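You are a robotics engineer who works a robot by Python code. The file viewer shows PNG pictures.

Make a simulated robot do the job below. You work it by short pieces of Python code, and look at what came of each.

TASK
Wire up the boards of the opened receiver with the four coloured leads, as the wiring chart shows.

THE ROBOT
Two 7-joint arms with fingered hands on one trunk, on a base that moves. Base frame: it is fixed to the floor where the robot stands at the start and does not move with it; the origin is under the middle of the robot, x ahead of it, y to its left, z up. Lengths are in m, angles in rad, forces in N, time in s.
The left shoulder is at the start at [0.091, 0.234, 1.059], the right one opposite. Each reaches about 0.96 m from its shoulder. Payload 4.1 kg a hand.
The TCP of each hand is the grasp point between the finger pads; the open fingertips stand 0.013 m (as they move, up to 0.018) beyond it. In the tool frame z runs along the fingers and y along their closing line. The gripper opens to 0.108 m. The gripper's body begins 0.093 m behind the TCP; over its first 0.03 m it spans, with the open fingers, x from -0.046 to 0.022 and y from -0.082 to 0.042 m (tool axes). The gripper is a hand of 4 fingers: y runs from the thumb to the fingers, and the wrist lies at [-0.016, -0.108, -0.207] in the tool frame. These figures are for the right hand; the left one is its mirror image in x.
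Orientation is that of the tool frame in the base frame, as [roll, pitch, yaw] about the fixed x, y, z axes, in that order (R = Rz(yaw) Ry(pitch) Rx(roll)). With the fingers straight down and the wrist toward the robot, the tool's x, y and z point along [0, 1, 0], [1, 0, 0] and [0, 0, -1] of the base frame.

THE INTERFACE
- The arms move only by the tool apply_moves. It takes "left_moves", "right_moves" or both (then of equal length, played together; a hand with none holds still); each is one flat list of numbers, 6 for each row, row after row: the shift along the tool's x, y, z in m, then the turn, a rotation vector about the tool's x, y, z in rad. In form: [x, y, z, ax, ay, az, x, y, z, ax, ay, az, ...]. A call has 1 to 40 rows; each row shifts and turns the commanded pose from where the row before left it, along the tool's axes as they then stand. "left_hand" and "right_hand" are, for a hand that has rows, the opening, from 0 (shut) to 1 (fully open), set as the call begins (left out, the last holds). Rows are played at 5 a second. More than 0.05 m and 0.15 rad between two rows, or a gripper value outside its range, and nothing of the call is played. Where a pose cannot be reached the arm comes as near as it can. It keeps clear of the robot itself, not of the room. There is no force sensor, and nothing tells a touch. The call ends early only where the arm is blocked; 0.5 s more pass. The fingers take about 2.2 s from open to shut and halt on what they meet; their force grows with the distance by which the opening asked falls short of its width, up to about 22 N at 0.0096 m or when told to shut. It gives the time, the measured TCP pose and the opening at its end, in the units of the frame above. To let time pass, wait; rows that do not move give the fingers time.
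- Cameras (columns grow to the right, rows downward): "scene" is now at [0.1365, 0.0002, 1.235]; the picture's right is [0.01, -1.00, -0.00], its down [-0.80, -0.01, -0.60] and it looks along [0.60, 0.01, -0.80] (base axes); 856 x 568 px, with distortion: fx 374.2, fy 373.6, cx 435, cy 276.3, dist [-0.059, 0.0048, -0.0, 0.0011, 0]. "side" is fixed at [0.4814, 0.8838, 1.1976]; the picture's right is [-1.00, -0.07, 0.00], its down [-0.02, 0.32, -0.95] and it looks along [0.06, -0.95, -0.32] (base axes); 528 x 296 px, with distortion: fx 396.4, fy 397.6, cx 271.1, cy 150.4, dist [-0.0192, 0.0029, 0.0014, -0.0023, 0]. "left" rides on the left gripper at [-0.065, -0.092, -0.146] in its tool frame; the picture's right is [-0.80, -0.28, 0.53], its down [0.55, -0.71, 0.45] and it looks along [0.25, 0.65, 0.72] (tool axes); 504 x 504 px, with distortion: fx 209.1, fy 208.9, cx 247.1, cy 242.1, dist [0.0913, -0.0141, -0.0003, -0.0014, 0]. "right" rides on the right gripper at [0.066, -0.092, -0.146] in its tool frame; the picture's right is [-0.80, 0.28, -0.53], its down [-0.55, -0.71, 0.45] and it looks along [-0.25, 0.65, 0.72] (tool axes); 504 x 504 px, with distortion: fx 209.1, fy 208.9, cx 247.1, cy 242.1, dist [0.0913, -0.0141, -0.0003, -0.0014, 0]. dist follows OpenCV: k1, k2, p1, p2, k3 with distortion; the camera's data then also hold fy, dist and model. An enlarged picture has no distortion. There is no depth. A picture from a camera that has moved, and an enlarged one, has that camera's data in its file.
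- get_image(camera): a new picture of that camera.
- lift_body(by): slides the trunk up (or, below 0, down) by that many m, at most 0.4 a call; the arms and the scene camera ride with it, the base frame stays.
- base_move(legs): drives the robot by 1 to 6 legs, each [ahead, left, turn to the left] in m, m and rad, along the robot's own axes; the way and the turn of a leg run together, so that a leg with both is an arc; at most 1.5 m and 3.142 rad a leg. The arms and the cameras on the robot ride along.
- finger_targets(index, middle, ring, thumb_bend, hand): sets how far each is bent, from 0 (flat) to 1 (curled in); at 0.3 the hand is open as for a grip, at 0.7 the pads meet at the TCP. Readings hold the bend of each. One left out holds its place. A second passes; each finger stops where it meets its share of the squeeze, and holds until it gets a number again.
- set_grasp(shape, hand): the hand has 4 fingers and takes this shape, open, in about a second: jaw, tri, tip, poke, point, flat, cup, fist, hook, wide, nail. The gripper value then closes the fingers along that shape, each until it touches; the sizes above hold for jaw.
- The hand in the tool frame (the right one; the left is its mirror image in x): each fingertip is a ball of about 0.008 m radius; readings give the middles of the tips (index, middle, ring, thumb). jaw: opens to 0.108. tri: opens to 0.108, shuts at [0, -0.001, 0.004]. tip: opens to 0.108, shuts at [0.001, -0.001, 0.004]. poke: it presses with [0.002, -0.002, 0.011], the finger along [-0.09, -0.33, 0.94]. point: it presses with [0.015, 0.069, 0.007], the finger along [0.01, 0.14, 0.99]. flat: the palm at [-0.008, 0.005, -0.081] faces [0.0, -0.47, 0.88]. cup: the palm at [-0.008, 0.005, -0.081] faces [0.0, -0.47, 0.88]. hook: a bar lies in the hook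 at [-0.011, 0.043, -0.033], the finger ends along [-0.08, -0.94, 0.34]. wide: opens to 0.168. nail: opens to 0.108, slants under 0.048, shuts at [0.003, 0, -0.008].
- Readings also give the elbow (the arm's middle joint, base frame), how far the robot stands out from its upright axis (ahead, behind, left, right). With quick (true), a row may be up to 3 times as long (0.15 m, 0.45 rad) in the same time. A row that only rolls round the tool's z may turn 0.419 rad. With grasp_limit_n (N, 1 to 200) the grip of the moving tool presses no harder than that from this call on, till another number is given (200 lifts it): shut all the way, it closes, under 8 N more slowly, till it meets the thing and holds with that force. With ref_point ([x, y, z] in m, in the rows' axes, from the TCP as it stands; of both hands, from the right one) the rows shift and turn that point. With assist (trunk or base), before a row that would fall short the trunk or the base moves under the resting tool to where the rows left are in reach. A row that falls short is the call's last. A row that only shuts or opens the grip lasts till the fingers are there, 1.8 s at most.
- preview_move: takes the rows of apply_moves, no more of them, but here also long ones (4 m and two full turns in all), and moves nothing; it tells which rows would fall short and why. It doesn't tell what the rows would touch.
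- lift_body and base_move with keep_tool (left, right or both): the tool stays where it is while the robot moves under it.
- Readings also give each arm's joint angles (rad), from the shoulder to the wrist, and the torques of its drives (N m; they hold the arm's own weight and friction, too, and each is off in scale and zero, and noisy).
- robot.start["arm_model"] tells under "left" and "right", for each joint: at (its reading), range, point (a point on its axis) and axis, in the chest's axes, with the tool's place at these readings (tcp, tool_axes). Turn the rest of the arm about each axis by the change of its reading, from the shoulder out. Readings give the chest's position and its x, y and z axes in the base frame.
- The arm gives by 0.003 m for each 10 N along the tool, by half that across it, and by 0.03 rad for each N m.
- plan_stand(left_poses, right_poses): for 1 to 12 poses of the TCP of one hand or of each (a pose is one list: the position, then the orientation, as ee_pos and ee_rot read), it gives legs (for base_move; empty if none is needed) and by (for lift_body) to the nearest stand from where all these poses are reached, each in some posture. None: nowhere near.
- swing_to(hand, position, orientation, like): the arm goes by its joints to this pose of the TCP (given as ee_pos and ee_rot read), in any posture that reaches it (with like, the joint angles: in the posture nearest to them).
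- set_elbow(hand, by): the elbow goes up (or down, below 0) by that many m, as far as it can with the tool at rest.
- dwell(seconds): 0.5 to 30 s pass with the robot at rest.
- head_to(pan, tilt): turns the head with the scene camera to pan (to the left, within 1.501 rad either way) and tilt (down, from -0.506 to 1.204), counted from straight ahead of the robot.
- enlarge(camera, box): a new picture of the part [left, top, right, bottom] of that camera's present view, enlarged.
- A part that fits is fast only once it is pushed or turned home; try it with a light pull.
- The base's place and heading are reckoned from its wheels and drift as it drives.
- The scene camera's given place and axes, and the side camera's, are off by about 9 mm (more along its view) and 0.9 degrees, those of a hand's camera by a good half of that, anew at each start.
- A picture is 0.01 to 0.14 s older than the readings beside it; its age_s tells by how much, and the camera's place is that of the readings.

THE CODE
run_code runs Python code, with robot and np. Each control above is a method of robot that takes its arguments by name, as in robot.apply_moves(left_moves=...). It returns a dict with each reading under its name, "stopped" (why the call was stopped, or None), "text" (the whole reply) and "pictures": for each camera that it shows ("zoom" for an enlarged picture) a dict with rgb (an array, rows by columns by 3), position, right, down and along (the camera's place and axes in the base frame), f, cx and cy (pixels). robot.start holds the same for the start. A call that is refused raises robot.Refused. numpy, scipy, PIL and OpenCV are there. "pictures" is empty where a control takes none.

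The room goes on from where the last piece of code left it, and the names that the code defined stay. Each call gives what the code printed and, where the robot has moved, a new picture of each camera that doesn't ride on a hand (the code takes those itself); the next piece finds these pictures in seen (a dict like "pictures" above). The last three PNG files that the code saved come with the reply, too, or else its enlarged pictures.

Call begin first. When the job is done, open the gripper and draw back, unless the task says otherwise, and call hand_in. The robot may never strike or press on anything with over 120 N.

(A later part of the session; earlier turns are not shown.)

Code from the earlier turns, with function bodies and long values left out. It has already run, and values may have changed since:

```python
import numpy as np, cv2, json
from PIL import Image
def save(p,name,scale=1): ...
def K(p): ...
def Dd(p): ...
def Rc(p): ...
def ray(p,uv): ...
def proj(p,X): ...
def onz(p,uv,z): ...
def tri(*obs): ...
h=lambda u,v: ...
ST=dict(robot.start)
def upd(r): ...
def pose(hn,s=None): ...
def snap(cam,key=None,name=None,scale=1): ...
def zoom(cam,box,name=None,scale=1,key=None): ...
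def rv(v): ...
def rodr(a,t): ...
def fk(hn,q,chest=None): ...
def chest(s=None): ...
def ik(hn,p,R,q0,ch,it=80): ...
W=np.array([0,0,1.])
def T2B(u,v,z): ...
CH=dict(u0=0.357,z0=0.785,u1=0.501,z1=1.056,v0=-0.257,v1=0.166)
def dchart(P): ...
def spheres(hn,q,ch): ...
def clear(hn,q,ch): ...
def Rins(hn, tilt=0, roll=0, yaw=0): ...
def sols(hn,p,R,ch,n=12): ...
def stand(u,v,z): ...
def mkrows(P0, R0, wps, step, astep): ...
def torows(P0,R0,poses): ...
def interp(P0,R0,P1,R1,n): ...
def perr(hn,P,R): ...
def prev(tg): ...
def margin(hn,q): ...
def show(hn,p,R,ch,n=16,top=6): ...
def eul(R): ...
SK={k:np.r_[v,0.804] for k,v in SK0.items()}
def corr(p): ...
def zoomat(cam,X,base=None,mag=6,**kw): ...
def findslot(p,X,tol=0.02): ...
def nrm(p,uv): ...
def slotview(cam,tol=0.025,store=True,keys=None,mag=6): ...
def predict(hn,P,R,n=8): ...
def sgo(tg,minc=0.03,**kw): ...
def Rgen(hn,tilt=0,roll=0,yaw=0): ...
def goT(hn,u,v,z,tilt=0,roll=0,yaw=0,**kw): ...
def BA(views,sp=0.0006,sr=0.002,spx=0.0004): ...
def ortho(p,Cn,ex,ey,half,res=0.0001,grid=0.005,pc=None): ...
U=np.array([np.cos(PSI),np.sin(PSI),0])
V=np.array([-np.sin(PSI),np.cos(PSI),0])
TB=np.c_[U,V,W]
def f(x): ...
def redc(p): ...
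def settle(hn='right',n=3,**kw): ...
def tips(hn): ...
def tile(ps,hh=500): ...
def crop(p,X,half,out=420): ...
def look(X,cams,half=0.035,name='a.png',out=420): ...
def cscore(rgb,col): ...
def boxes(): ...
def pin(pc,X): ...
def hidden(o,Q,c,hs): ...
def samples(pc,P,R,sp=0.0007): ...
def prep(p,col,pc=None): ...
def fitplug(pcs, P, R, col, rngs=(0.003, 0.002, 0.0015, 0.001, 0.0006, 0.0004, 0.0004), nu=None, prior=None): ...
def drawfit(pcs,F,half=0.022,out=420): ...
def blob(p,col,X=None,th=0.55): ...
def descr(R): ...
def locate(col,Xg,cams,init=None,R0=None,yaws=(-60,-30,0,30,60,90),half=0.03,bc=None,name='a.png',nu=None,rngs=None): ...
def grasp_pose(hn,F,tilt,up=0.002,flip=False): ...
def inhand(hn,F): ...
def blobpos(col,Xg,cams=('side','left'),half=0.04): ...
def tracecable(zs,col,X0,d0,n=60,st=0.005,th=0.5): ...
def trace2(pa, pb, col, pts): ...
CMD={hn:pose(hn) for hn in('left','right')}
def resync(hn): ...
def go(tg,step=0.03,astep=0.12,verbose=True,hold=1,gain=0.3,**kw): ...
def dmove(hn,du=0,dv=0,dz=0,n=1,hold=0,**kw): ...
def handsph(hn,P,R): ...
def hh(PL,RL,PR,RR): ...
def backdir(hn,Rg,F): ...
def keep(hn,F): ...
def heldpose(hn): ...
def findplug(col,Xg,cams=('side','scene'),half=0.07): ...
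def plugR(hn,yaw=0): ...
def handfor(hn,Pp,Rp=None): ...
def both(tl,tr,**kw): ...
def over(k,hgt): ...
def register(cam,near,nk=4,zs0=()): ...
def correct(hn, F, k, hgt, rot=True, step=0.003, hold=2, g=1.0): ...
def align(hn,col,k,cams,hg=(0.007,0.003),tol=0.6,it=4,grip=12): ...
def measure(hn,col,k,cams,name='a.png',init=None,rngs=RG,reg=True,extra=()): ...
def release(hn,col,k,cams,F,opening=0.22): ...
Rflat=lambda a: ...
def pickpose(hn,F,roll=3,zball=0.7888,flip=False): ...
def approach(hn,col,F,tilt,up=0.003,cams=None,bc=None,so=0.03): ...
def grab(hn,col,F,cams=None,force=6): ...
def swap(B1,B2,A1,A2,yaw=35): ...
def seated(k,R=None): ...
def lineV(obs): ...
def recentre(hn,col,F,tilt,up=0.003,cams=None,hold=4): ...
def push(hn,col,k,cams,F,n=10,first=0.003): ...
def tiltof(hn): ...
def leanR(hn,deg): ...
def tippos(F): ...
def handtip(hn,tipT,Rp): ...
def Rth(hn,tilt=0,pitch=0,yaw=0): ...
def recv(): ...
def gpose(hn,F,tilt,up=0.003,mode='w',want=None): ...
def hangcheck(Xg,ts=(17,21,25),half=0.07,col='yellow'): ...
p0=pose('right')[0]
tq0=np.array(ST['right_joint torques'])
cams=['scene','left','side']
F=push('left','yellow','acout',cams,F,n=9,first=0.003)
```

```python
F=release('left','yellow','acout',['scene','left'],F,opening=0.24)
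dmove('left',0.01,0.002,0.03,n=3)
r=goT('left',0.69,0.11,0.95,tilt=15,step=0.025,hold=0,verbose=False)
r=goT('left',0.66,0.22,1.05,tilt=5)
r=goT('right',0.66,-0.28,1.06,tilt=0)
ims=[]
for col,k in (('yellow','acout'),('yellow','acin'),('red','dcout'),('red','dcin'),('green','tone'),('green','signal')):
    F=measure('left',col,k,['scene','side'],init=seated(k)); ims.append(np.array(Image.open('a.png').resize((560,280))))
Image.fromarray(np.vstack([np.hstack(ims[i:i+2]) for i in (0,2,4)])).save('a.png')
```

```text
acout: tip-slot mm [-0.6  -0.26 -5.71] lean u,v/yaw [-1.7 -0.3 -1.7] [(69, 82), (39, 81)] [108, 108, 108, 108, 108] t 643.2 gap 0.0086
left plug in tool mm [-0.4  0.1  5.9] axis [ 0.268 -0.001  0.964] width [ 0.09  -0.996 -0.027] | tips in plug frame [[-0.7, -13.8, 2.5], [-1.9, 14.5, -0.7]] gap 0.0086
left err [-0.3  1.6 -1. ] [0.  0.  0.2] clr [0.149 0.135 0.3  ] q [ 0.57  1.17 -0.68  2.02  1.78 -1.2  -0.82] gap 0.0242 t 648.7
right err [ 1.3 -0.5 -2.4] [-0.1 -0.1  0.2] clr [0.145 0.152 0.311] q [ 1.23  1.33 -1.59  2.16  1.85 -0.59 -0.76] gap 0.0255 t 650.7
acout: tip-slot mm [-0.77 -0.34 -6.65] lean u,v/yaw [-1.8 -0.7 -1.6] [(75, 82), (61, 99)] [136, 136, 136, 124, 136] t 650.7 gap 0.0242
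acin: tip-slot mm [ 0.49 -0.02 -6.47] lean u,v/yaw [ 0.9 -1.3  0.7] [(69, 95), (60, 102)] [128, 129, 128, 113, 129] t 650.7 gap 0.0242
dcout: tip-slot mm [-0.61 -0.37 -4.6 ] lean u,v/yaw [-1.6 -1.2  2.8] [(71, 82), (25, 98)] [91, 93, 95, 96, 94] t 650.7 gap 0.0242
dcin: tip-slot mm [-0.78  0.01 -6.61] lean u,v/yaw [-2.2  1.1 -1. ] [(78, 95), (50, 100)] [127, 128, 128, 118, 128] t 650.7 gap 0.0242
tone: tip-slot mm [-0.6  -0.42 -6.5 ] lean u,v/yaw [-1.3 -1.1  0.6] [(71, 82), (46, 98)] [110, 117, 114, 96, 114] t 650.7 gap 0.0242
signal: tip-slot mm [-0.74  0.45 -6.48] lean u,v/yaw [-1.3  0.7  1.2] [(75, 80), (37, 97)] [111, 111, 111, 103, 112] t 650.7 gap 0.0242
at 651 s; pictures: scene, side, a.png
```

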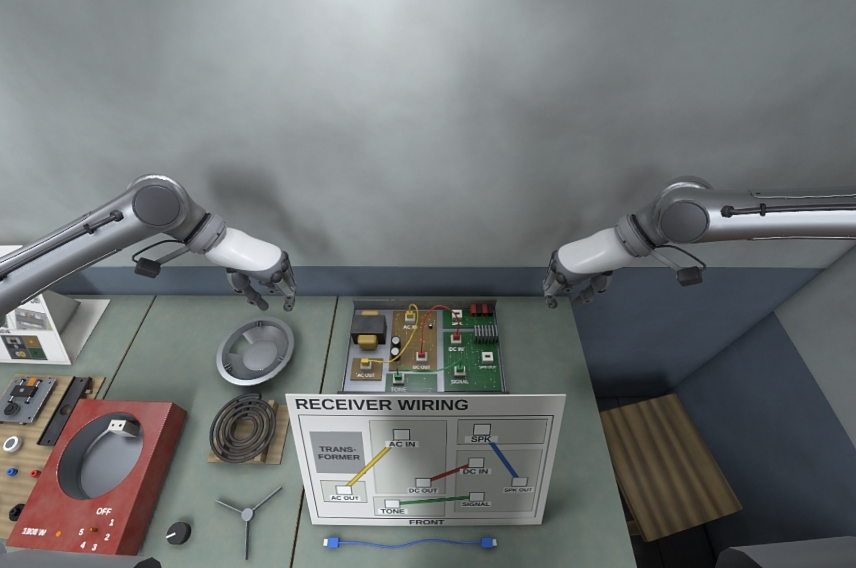

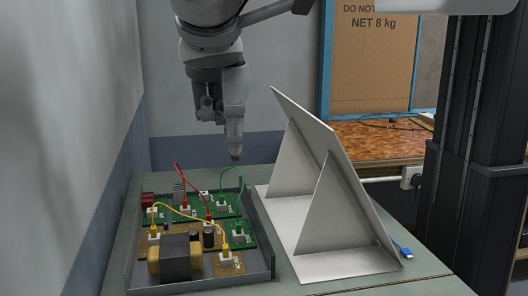

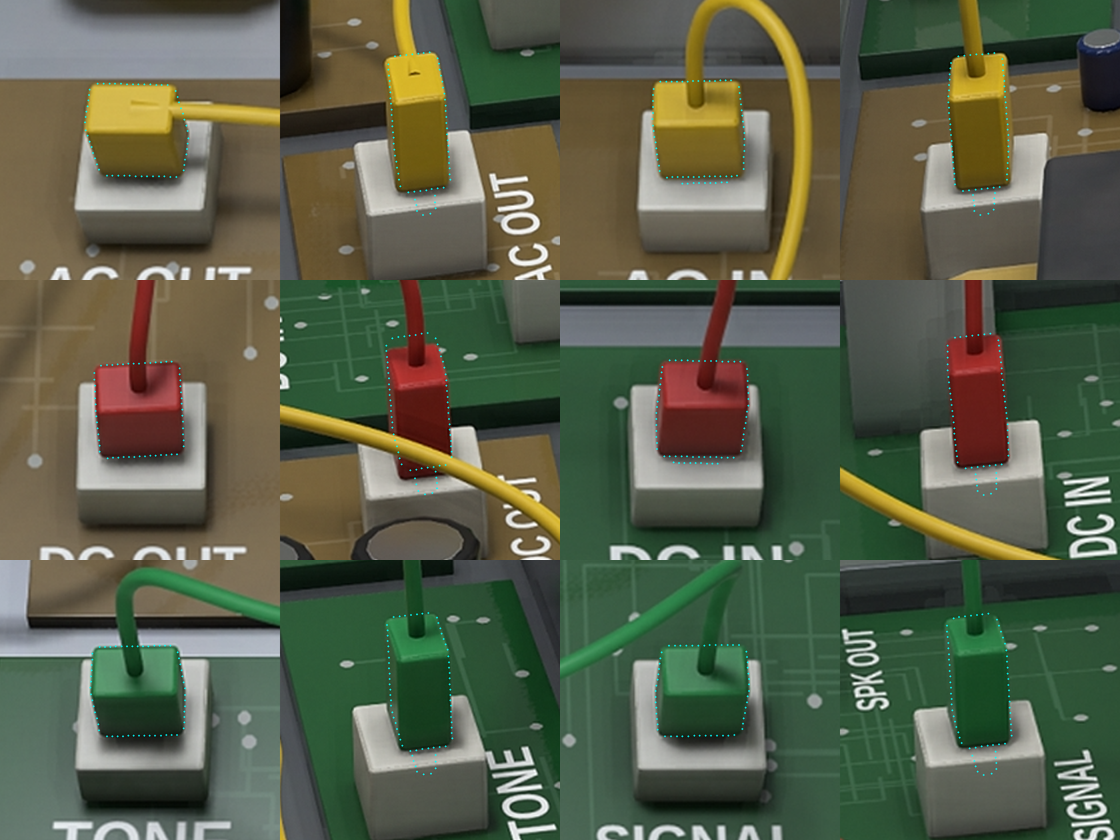

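```python
print(CH, chest()[0]@TB if isinstance(chest(),tuple) else chest())
z=zoom('scene',[300,500,560,568],name='a.png'); 
b=snap('scene')
for nm,Xg,a in (('R',T2B(0.335,-0.155,0.785),-V),('L',T2B(0.33,0.128,0.785),V)):
    zs=look(Xg,['scene'],half=0.04,name=None); X=onz(corr(zs['scene']),blob(zs['scene'],'blue',Xg),0.786); print(nm,X@TB)
    pcs=[prep(zs['scene'],'blue')]; Fb=fitplug(pcs,X,Rflat(a),'blue'); print((Fb['P']@TB).round(4),descr(Fb['R']),Fb['inl'])
    globals()['Fb'+nm]=Fb
zs=look(T2B(0.80,-0.15,0.815),['scene','side','right'],half=0.05,name='b.png',out=560)
```

```text
{'u0': 0.357, 'z0': 0.785, 'u1': 0.501, 'z1': 1.056, 'v0': -0.255, 'v1': 0.17} [ 0.1659 -0.0588  1.403 ]
R [ 0.3252 -0.1493  0.786 ]
[ 0.3262 -0.1525  0.7616] axis [-0.    -0.998  0.056] width [-0.984  0.01   0.177] yaw 89.4 [(131, 137)]
L [0.3252 0.1258 0.786 ]
[0.3253 0.1255 0.7865] axis [-0.007  1.     0.024] width [ 0.996  0.009 -0.087] yaw -89.5 [(116, 135)]
at 651 s; pictures: a.png, b.png
```

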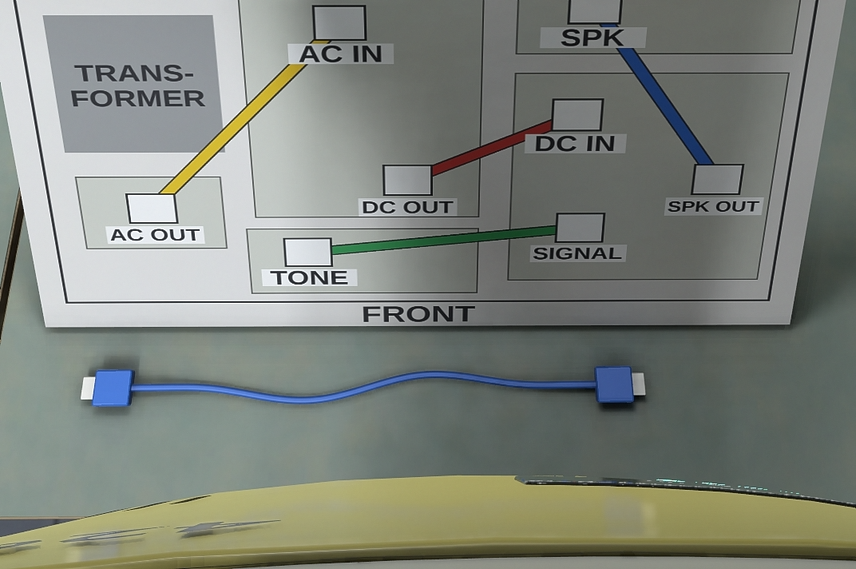

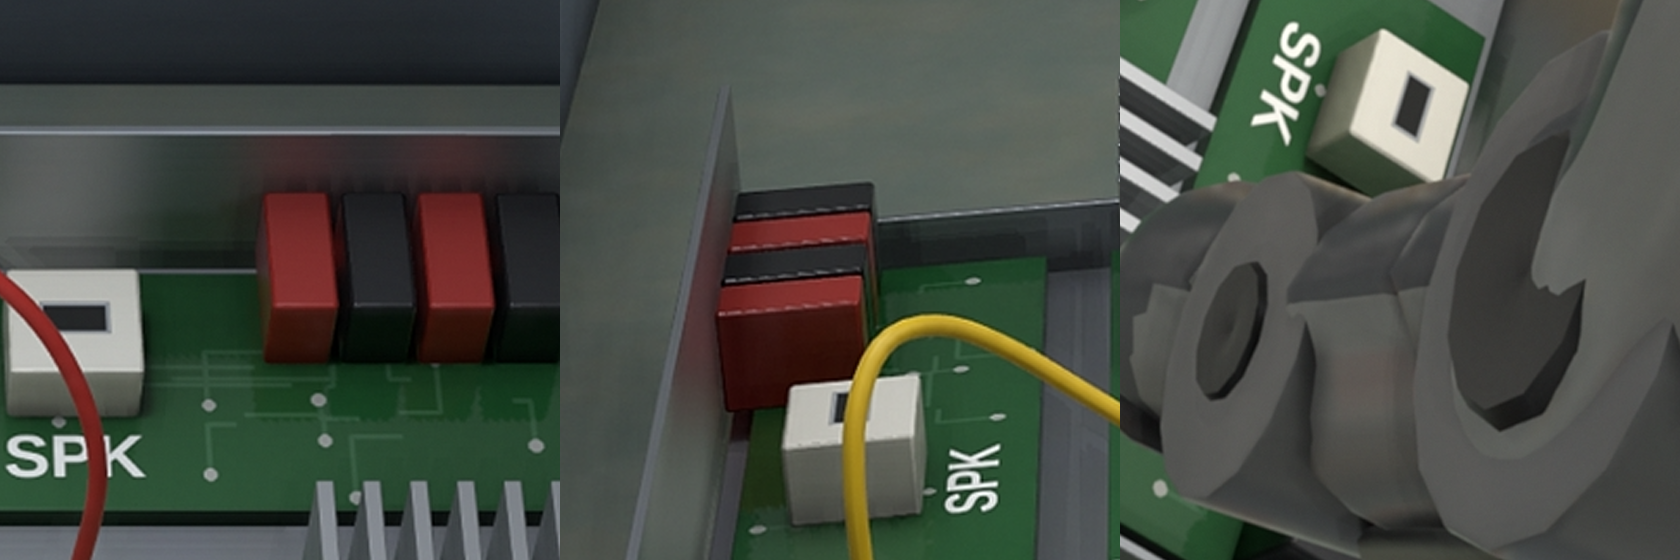

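```python
pc=corr(snap('scene'))
for uv in ((571,296),(600,410),(638,560),(566,395),(543,524),(311,524)): print(uv,(onz(pc,uv,0.78)@TB).round(3))
def chain(hn,wps,q=None,start=None):
    p,r=start or pose(hn); q=np.array(ST[hn+'_joint angles']) if q is None else q; ch=chest()
    for P,R in wps:
        worst=np.array([9,9,9.]); ok=True; mg=9
        for Pi,Ri in interp(p,r,P,R,8):
            q,o=ik(hn,Pi,Ri,q,ch); ok&=o; worst=np.minimum(worst,clear(hn,q,ch)); mg=min(mg,margin(hn,q))
        pts=fk(hn,q,ch)[2]
        print((P@TB).round(3),ok,worst.round(3),'m %.2f'%mg,q.round(2),'elb',(pts[3]@TB).round(2),'wr',(pts[5]@TB).round(2)); p,r=P,R
    return q
print('shoulder',(fk('right',np.array(ST['right_joint angles']),chest())[2][1]@TB).round(3))
wp=[(T2B(0.62,-0.38,0.98),Rgen('right',0,0,-40)),(T2B(0.50,-0.40,0.90),Rth('right',10)),(T2B(0.30,-0.36,0.87),Rth('right',5)),(T2B(0.30,-0.15,0.86),Rth('right')),(T2B(0.32,-0.15,0.781),Rth('right')),
    (T2B(0.31,-0.17,0.86),Rth('right',5)),(T2B(0.31,-0.30,0.95),Rth('right',20)),(T2B(0.31,-0.40,1.05),Rth('right',30)),(T2B(0.55,-0.40,1.12),Rth('right',10)),(T2B(0.67,-0.30,1.22),Rth('right',0)),(T2B(0.68,-0.13,1.27),Rth('right',-10))]
q=chain('right',wp)
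print(robot.preview_move(right_moves=torows(*pose('right'),wp))['text'])
```

```text
(571, 296) [ 0.868 -0.421  0.78 ]
(600, 410) [ 0.564 -0.418  0.78 ]
(638, 560) [ 0.291 -0.419  0.78 ]
(566, 395) [ 0.599 -0.35   0.78 ]
(543, 524) [ 0.353 -0.257  0.78 ]
(311, 524) [0.354 0.172 0.78 ]
shoulder [ 0.255 -0.292  1.417]
[ 0.62 -0.38  0.98] True [0.133 0.162 0.23 ] m 0.29 [ 0.61  1.49 -1.41  2.19  0.64 -0.32  0.48] elb [ 0.35 -0.66  1.38] wr [ 0.56 -0.47  1.19]
[ 0.5 -0.4  0.9] True [0.101 0.206 0.147] m 0.31 [-0.41  1.15 -0.67  2.2  -0.15 -0.63  1.37] elb [ 0.15 -0.63  1.24] wr [ 0.39 -0.45  1.1 ]
[ 0.3  -0.36  0.87] True [0.108 0.34  0.119] m 0.18 [-0.97  0.84 -0.56  2.17 -0.78 -0.48  1.39] elb [-0.04 -0.54  1.27] wr [ 0.19 -0.39  1.07]
[ 0.3  -0.15  0.86] True [0.061 0.515 0.11 ] m 0.21 [-0.83  0.36 -0.99  2.08 -1.03 -0.92  1.12] elb [-0.05 -0.38  1.15] wr [ 0.19 -0.17  1.07]
[ 0.32  -0.15   0.781] True [0.006 0.495 0.031] m 0.33 [-0.72  0.32 -0.92  1.84 -1.04 -0.8   1.26] elb [-0.02 -0.37  1.12] wr [ 0.21 -0.17  0.99]
[ 0.31 -0.17  0.86] True [0.012 0.496 0.041] m 0.34 [-0.81  0.45 -0.94  2.13 -0.92 -0.84  1.16] elb [-0.04 -0.41  1.15] wr [ 0.2  -0.2   1.06]
[ 0.31 -0.3   0.95] True [0.056 0.505 0.119] m 0.12 [-1.02  0.94 -0.58  2.4  -0.61 -0.44  1.4 ] elb [-0.04 -0.56  1.3 ] wr [ 0.2  -0.39  1.14]
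[ 0.31 -0.4   1.05] False [0.126 0.503 0.203] m 0.03 [-1.12  1.83 -0.52  2.38 -1.48 -0.69  2.97] elb [ 0.2  -0.67  1.49] wr [ 0.2  -0.47  1.22]
[ 0.55 -0.4   1.12] False [0.167 0.264 0.288] m 0.03 [ 1.58  1.97 -2.54  2.48 -0.25 -0.42  2.  ] elb [ 0.24 -0.66  1.51] wr [ 0.44 -0.48  1.31]
[ 0.67 -0.3   1.22] False [0.168 0.133 0.362] m 0.03 [ 2.2   1.3  -2.54  2.48  0.8  -0.74  1.79] elb [ 0.45 -0.55  1.63] wr [ 0.59 -0.32  1.43]
[ 0.68 -0.13  1.27] False [0.231 0.121 0.457] m 0.03 [ 2.55  0.61 -2.46  2.43  1.08 -0.75  2.27] elb [ 0.47 -0.29  1.75] wr [ 0.57 -0.11  1.48]
right hand would fall short: row 7, 8, 9, 10, 11 (row 7: joint 4, 6 at its end (1 is at the shoulder); short by 0.104 m and 0.175 rad; another posture of the arm reaches the last pose; with assist the robot looks for a place from which the rows are in reach)
right fingertips at the last pose, as now bent (base frame): [[0.706, 0.083, 1.268], [0.684, 0.077, 1.324], [0.686, 0.061, 1.336], [0.668, 0.07, 1.269]]
at 651 s; pictures: scene, side
```

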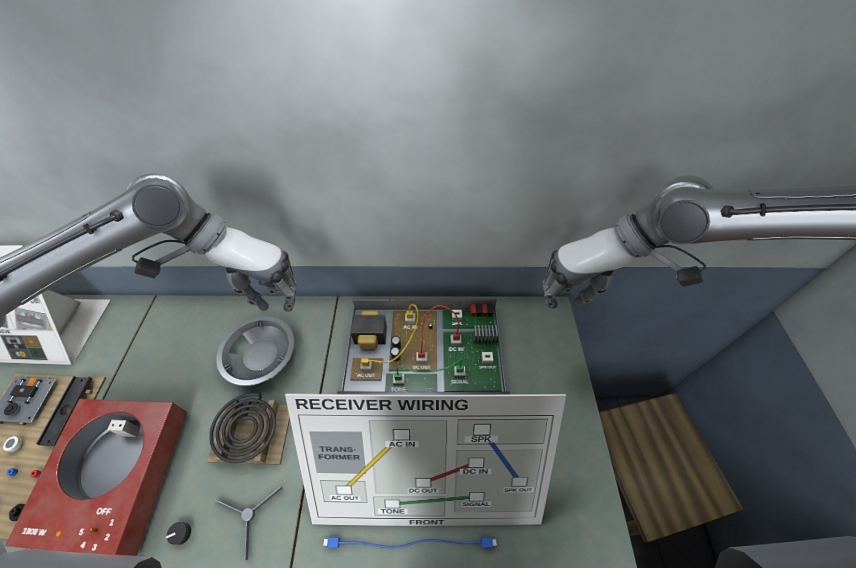

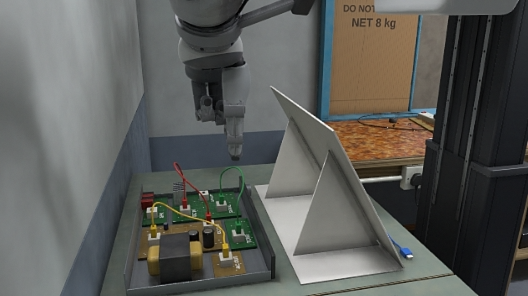

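```python
r=sgo({'right':(T2B(0.64,-0.36,0.98),Rgen('right',0,0,-40))},hold=0)
r=sgo({'right':(T2B(0.68,-0.36,0.93),Rth('right',0))})
upd(robot.set_grasp(shape='nail',hand='right')); settle('right',3,right_hand=0.25,grasp_limit_n=200)
print(ST['right_fingertips'],ST['right_finger_gap'])
P,R=pose('right'); zs=look(P+W*0.03,['side'],half=0.08,name=None); z=zs['side']; pc=corr(z); im=np.ascontiguousarray(z['rgb']); im=cv2.resize(im,None,fx=2,fy=2,interpolation=cv2.INTER_CUBIC)
for y in np.arange(-0.06,0.061,0.01):
    for zz in np.arange(-0.08,0.011,0.01):
        uv=proj(pc,P+R@np.array([0.005,y,zz]))[0]*2+0.5; cv2.circle(im,(int(uv[0]),int(uv[1])),2,(255,0,0) if abs(y)<1e-6 or abs(zz)<1e-6 else (0,255,255),-1)
Image.fromarray(im).save('a.png')
```

```text
right err [-1.4  0.4 -0.4] [ 0.1  0.1 -0.2] clr [0.121 0.176 0.233] q [ 0.66  1.46 -1.41  2.21  0.66 -0.38  0.5 ] gap 0.0255 t 653.2
right err [-0.9  0.7  1.6] [ 0.1  0.1 -0.3] clr [0.064 0.138 0.184] q [ 0.31  1.11 -1.03  2.11  0.15 -1.04  1.35] gap 0.0255 t 655.2
[[0.0017, 0.0216, -0.0082], [-0.0103, -0.0046, -0.0512], [-0.0271, -0.0067, -0.0601], [0.0009, -0.0214, -0.0091]] 0.0269
at 659 s; pictures: scene, side, a.png
```

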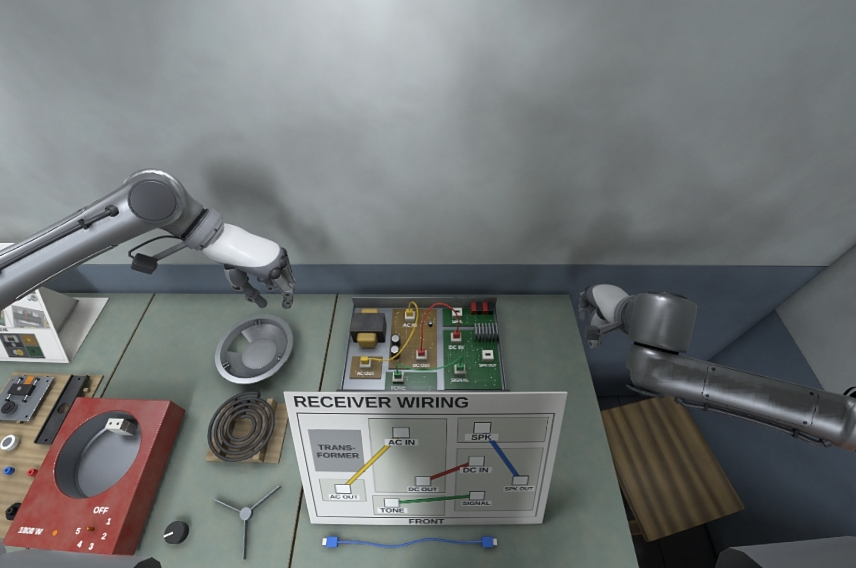

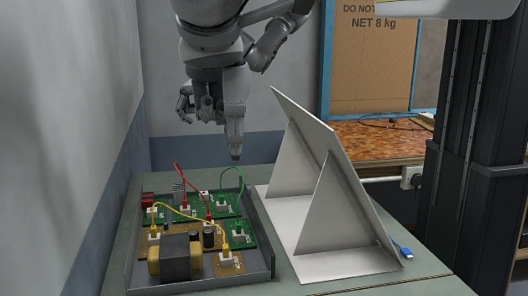

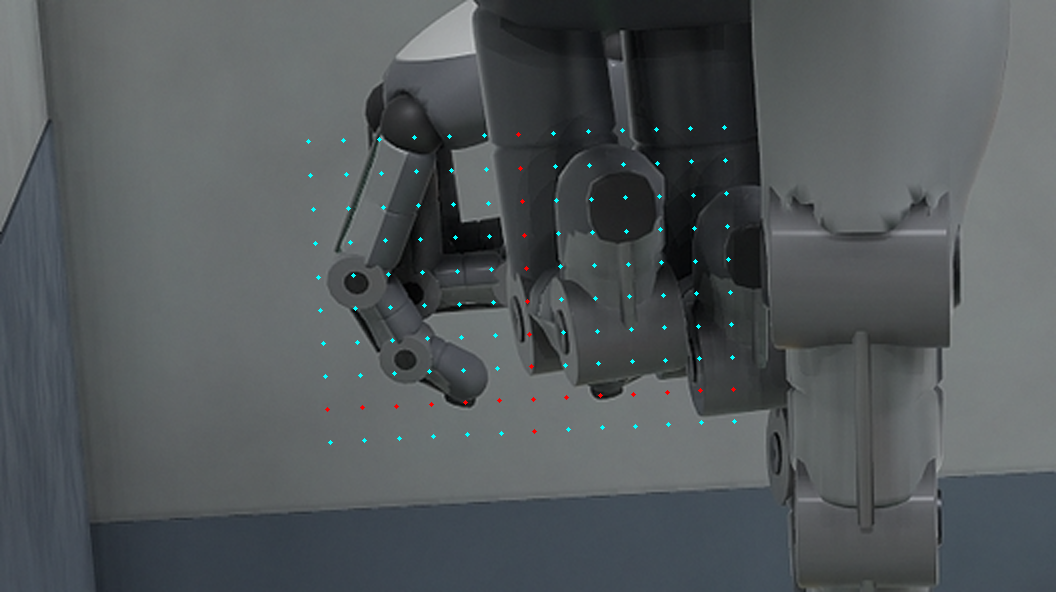

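```python
upd(robot.set_grasp(shape='tip',hand='right'))
wp=[(T2B(0.52,-0.40,0.89),Rth('right',8)),(T2B(0.30,-0.37,0.86),Rth('right',5)),(T2B(0.30,-0.19,0.86),Rth('right'))]
for i,tg in enumerate(wp):
    r=sgo({'right':tg},hold=2 if i==2 else 0,right_hand=0.3)
    if not r or r['stopped']: break
print(np.array(ST['right_elbow'])@TB)
Xg=T2B(0.3252,-0.1493,0.785)
Fb=locate('blue',Xg,['scene','right'],init=Xg,R0=Rflat(-V),yaws=(0,))
snap('right',name='b.png',scale=2)
```

```text
right err [-1.  -2.1  3.1] [ 0.   0.  -0.1] clr [0.088 0.298 0.141] q [-0.24  1.25 -0.87  2.17 -0.25 -0.67  1.58] gap 0.035 t 661.2
right err [-1.1  2.3  0.7] [-0.1 -0.1  0. ] clr [0.127 0.518 0.111] q [-0.83  1.08 -0.76  2.13 -0.99 -0.61  1.81] gap 0.0307 t 663.5
right err [ 0.2 -1.5 -0.2] [-0.   0.   0.3] clr [0.062 0.516 0.111] q [-0.68  0.6  -1.11  2.16 -0.98 -1.06  1.3 ] gap 0.0307 t 666.1
[-0.005  -0.4705  1.1398]
blue [ 0.3254 -0.1486  0.7872] axis [ 0.002 -1.     0.011] width [ 0.998  0.001 -0.067] yaw -89.9 ['scene', 'right'] [(118, 133), (81, 124)] sh [[0.2, -0.2, -0.1], [-0.2, 0.2, 0.1]]
at 666 s; pictures: scene, side, a.png, b.png
```

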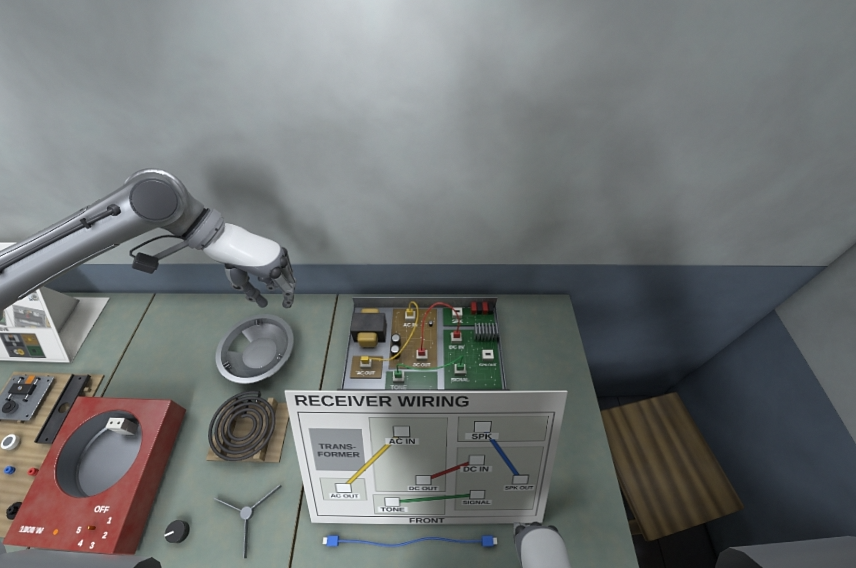

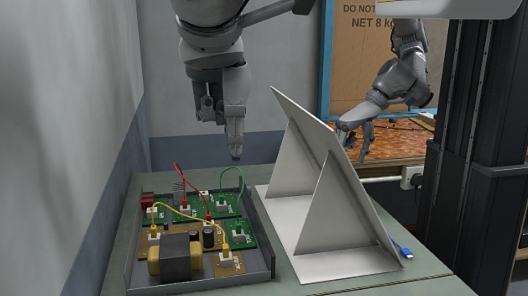

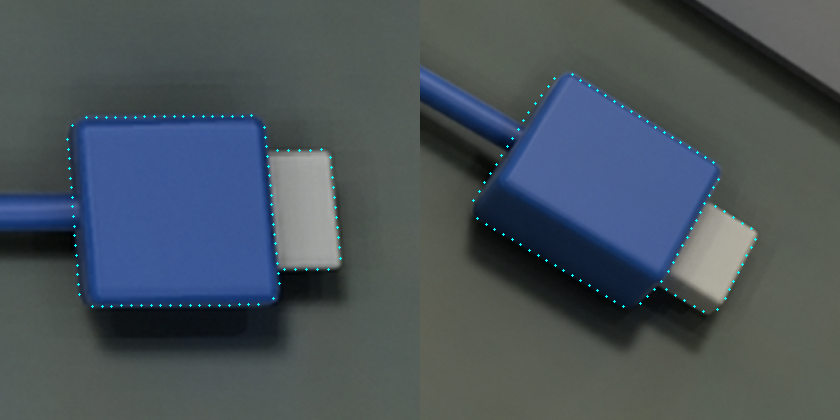

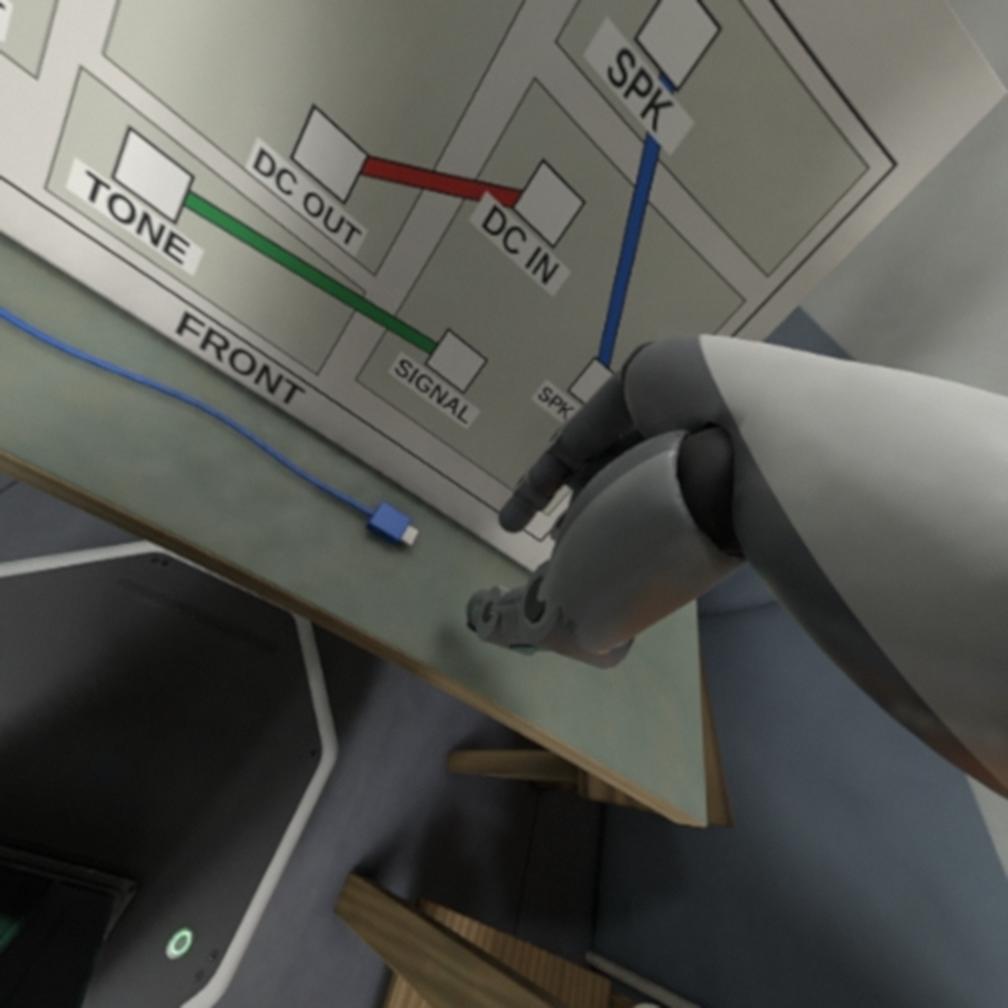

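```python
pc=corr(snap('right'))
for uv in ((0,450),(330,622),(705,825)): print('edge',(onz(pc,np.array(uv)/2,0.78)@TB).round(4))
for uv in ((0,232),(300,425),(530,570)): print('chart',(onz(pc,np.array(uv)/2,0.78)@TB).round(4),(onz(pc,np.array(uv)/2,0.785)@TB).round(4))
# chart face: triangulate socket squares between scene and right views
ps=corr(snap('scene'))
for a,b in (((477,496),(455,360)),((423,479),(330,153)),((392,503),(153,175))):
    X,e=tri((ps,np.array(a,float)),(pc,np.array(b)/2)); print((X@TB).round(4),e,'model face u',0.357+(X[2]-0.785)*0.144/0.271)
print(ST['right_fingertips'])
```

```text
edge [ 0.2714 -0.0112  0.78  ]
edge [ 0.2679 -0.1501  0.78  ]
edge [ 0.2711 -0.411   0.78  ]
chart [0.3559 0.0649 0.78  ] [0.3524 0.0606 0.785 ]
chart [ 0.3539 -0.0784  0.78  ] [ 0.3505 -0.0795  0.785 ]
chart [ 0.356 -0.248  0.78 ] [ 0.3525 -0.2452  0.785 ]
[ 0.3893 -0.1275  0.8571] [0.0002, 0.0002] model face u 0.39532188136602925
[ 0.4119 -0.0354  0.8861] [0.0002, 0.0002] model face u 0.4107071805573409
[0.3813 0.018  0.8404] [0.0008, 0.0008] model face u 0.3864324623106049
[[0.0, 0.0238, 0.0048], [-0.0103, -0.0044, -0.0507], [-0.0273, -0.0074, -0.0602], [-0.002, -0.0243, 0.0029]]
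at 666 s; pictures: none, as the robot has not moved
```

```python
Rn=Rth('right',0,-2.5)
settle('right',2,right_hand=0.38); ti=np.array(ST['right_fingertips']); print(ti[[0,3]], (ti[[0,3]]@Rn.T)@TB)
def atidx(u,v,z,R): return T2B(u,v,z)-R@np.array(ST['right_fingertips'][0]),R
r=sgo({'right':atidx(0.340,-0.148,0.825,Rn)},minc=0.0,step=0.02,hold=1)
r=sgo({'right':atidx(0.3445,-0.148,0.803,Rn)},minc=-0.02,step=0.008,hold=3); print((tips('right')[[0,3]]@TB).round(4))
zs=look(T2B(0.335,-0.149,0.79),['right','scene'],half=0.04,name='a.png',out=560)
```

```text
[[-0.0006  0.0275  0.0055]
 [-0.0021 -0.0285  0.0023]] [[ 0.0277 -0.0006 -0.0043]
 [-0.0284 -0.0021 -0.0035]]
right err [ 0.1  0.  -2.4] [-0.2  0.3  0.2] clr [0.04  0.508 0.076] q [-0.57  0.51 -1.2   2.   -1.03 -1.12  1.4 ] gap 0.0405 t 668.5
right err [-0.1 -1.1 -0.8] [-0.3 -0.3 -0.3] clr [0.027 0.504 0.056] q [-0.54  0.5  -1.2   1.93 -1.04 -1.09  1.47] gap 0.0405 t 669.8
[[ 0.3444 -0.1493  0.8023]
 [ 0.2883 -0.1505  0.8028]]
at 670 s; pictures: scene, side, a.png
```

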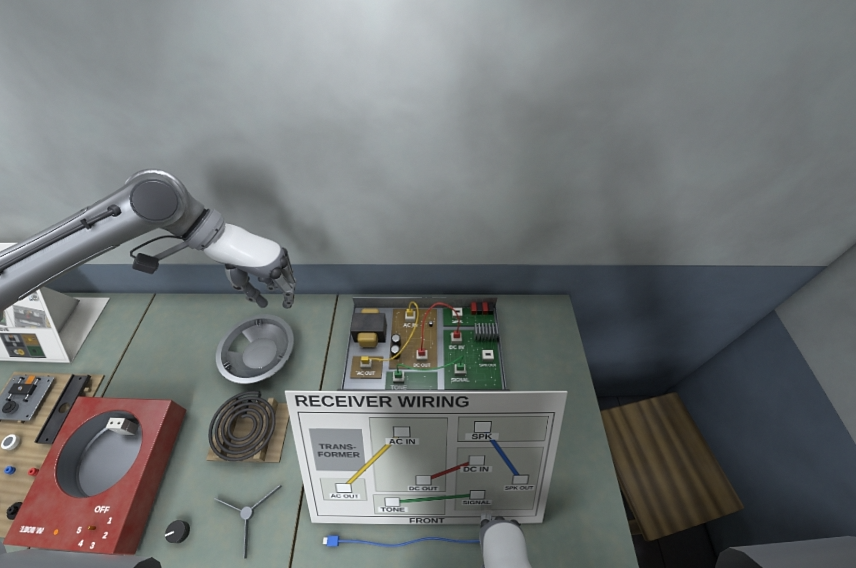

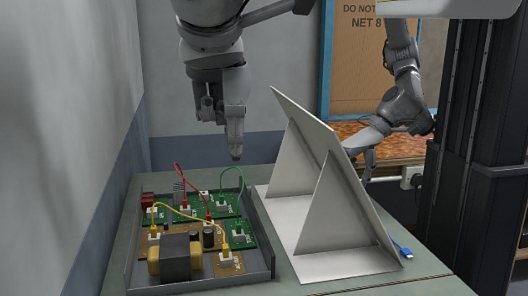

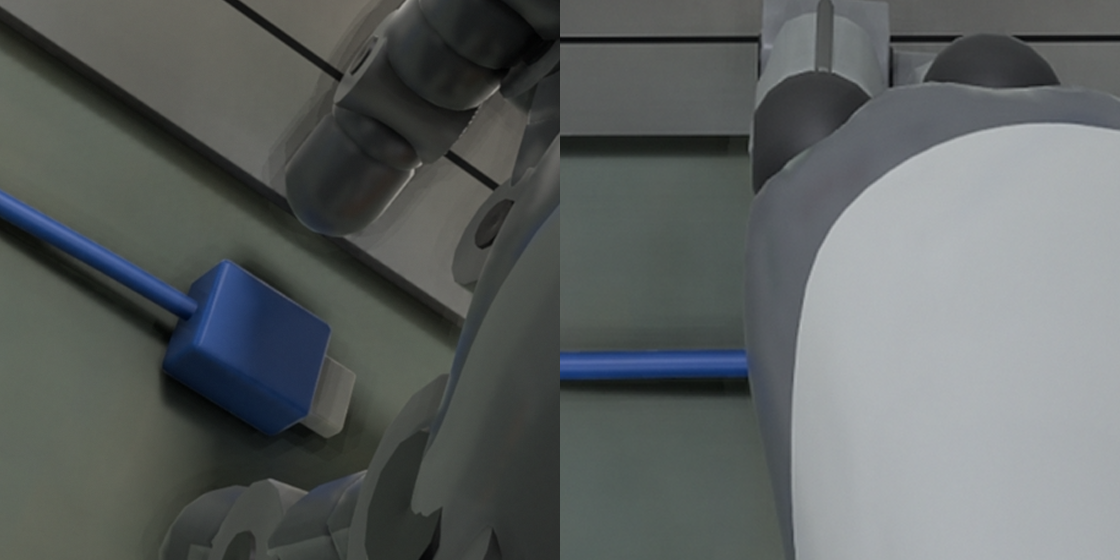

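```python
go({'right':atidx(0.3425,-0.1475,0.7905,Rn)},step=0.004,hold=2); print((tips('right')[[0,3]]@TB).round(4))
go({'right':atidx(0.3225,-0.147,0.7905,Rn)},step=0.004,hold=2); print((tips('right')[[0,3]]@TB).round(4))
go({'right':atidx(0.327,-0.149,0.80,Rn)},step=0.006,hold=0,verbose=False)
sgo({'right':(T2B(0.305,-0.185,0.85),Rth('right'))},step=0.02,hold=2,minc=0)
upd(robot.set_grasp(shape='nail',hand='right')); settle('right',3,right_hand=0.25)
Xg=T2B(0.306,-0.1493,0.785)
zs=look(Xg,['scene'],half=0.04,name=None); X=onz(corr(zs['scene']),blob(zs['scene'],'blue',Xg),0.786); print(X@TB)
Fb=locate('blue',X,['scene','right'],init=X,R0=Rflat(-V),yaws=(0,))
```

```text
right err [-0.4  0.1 -1.7] [ 0.2 -0.1  0.2] clr [0.022 0.505 0.044] q [-0.54  0.5  -1.19  1.89 -1.05 -1.06  1.5 ] gap 0.0405 t 671.1
[[ 0.3421 -0.1473  0.7889]
 [ 0.286  -0.1489  0.7895]]
right err [ 1.2 -0.1  2. ] [0.1 0.1 0. ] clr [0.04  0.525 0.046] q [-0.22  0.61 -1.62  1.91 -0.94 -1.4   1.78] gap 0.0405 t 673.6
[[ 0.3237 -0.147   0.7925]
 [ 0.2676 -0.1486  0.7933]]
right err [-0.3 -1.  -0.5] [0.1 0.1 0.2] clr [0.053 0.512 0.1  ] q [-0.21  0.74 -1.61  2.15 -0.88 -1.45  1.68] gap 0.0405 t 675.4
[ 0.3072 -0.1477  0.786 ]
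blue [ 0.3071 -0.1477  0.786 ] axis [-0.177 -0.984  0.013] width [-0.98   0.177  0.095] yaw 79.8 ['scene', 'right'] [(115, 134), (90, 126)] sh [[0.3, 0.1, -0.0], [-0.3, -0.1, 0.0]]
at 679 s; pictures: scene, side, a.png
```

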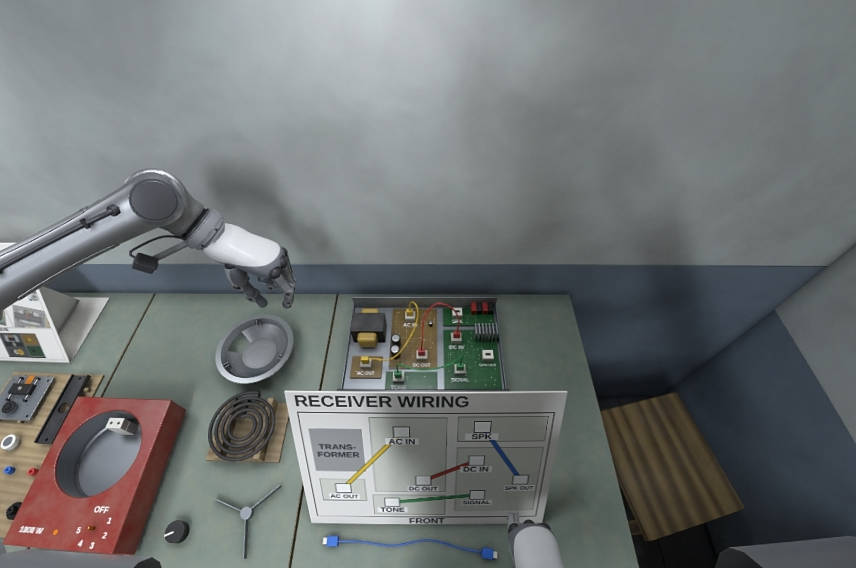

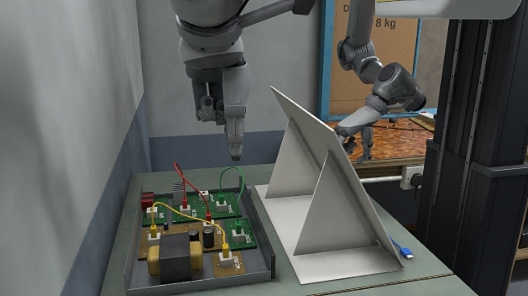

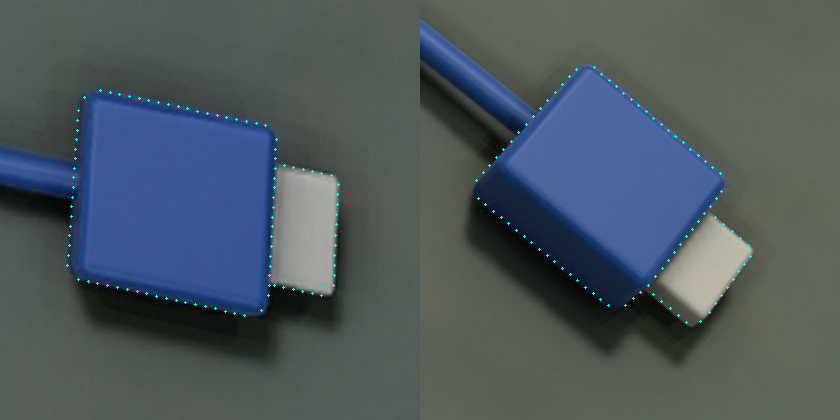

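```python
Pp,Rp=pickpose('right',Fb,roll=3,zball=0.7886,flip=U); print(Pp@TB,Rp.T@TB)
r=sgo({'right':(Pp+W*0.022,Rp)},step=0.02,hold=2,minc=0.0)
F=locate('blue',Fb['P'],['right'],init=Fb['P'],R0=Fb['R'],yaws=(0,),name=None)
if r:
    go({'right':(Pp,Rp)},step=0.005,hold=3); print((tips('right')[[0,3]]@TB).round(4)); inhand('right',Fb)
zs=look(Fb['P'],['right'],half=0.035,name='a.png',out=600)
```

```text
[ 0.3071 -0.1479  0.7808] [[ 0.1779  0.9841  0.    ]
 [ 0.9827 -0.1776  0.0523]
 [ 0.0515 -0.0093 -0.9986]]
right err [ 0.7 -1.6  0.6] [-0.3 -0.1 -0.1] clr [0.035 0.515 0.052] q [-0.17  0.56 -1.65  1.92 -0.89 -1.58  1.89] gap 0.0274 t 680.5
blue [ 0.3059 -0.1468  0.7884] axis [-0.167 -0.986  0.   ] width [-0.984  0.166 -0.061] yaw 80.4 ['right'] [(65, 120)] sh [[-0.0, 0.0, 0.0]]
right err [1.3 2.  1.3] [-0.2 -0.1 -0.1] clr [0.027 0.517 0.031] q [-0.14  0.54 -1.68  1.84 -0.86 -1.56  1.95] gap 0.0274 t 682.1
[[ 0.3288 -0.1474  0.7913]
 [ 0.2855 -0.1424  0.7901]]
right plug in tool mm [-2.  -0.8 -3.9] axis [-1.     0.003 -0.009] width [0.002 0.989 0.149] | tips in plug frame [[-4.0, 20.7, 7.4], [-1.3, -22.5, 2.0]] gap 0.0274
at 682 s; pictures: scene, side, a.png
```

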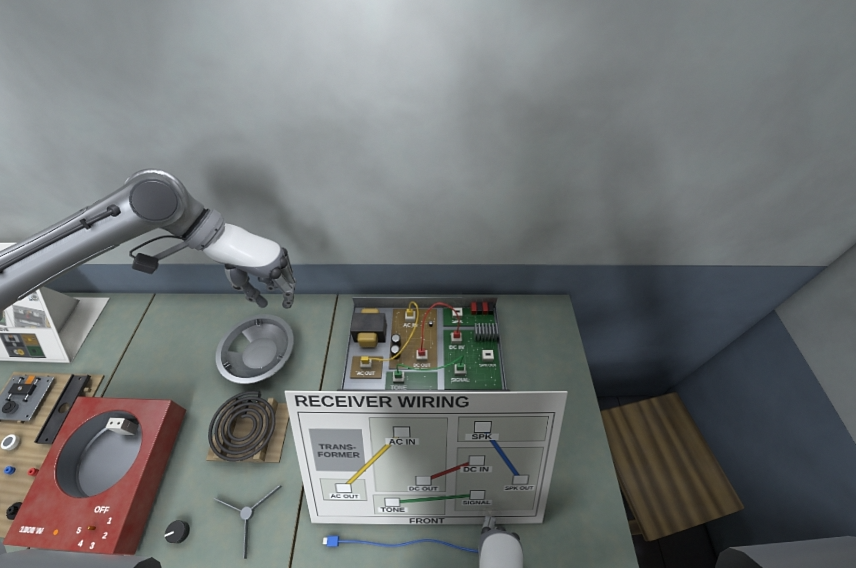

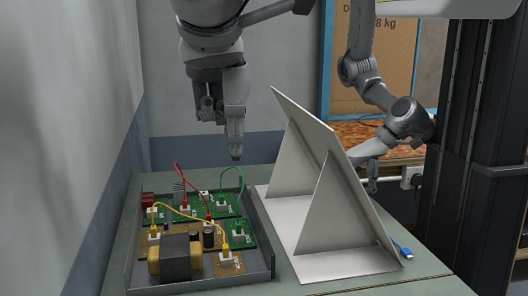

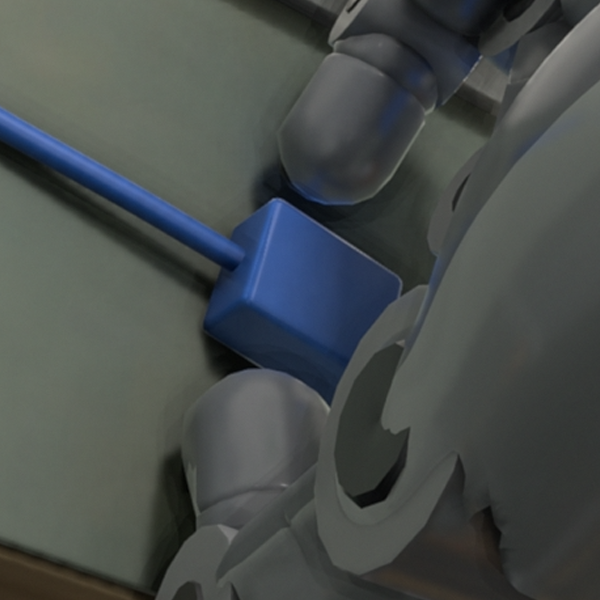

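```python
tq0=np.array(ST['right_joint torques'])
for i in range(3):
    dmove('right',-0.0003 if i==0 else 0,-0.0015 if i==0 else 0,-0.0012,n=1,hold=2)
    t=tips('right')[[0,3]]@TB; print(t.round(4).tolist(),((pose('right')[0]-CMD['right'][0])@TB*1000).round(1),(np.array(ST['right_joint torques'])-tq0).round(1))
    if t[:,2].mean()<0.7884: break
settle('right',1,right_hand=0,grasp_limit_n=4); settle('right',1); print((tips('right')[[0,3]]@TB).round(4),ST['right_finger_gap'])
zs=look(Fb['P'],['right'],half=0.035,name='b.png',out=500)
dmove('right',0,0,0.016,n=2,hold=1); print(ST['right_finger_gap'])
zs=look(Fb['P']+W*0.016,['right'],half=0.035,name='a.png',out=500)
Image.fromarray(np.hstack([np.array(Image.open('b.png')),np.array(Image.open('a.png'))])).save('a.png'); import os; os.remove('b.png')
```

```text
[[0.3269, -0.1502, 0.7902], [0.2856, -0.1453, 0.7883]] [-0.7  0.1  1. ] [ 0.1  0.5  0.4 -0.2  0.3 -0.  -0.1]
[[0.3273, -0.1503, 0.7902], [0.2852, -0.1439, 0.7884]] [-0.3  0.   2.2] [ 0.7  0.8  0.5 -1.3  0.6  0.1 -0.1]
[[0.327, -0.1495, 0.789], [0.2849, -0.1431, 0.7874]] [-0.6  0.9  2.3] [ 1.   1.2  0.4 -1.8  1.   0.3 -0.1]
[[ 0.3196 -0.1467  0.7886]
 [ 0.2912 -0.1435  0.7877]] 0.0145
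0.0122
at 687 s; pictures: scene, side, a.png
```

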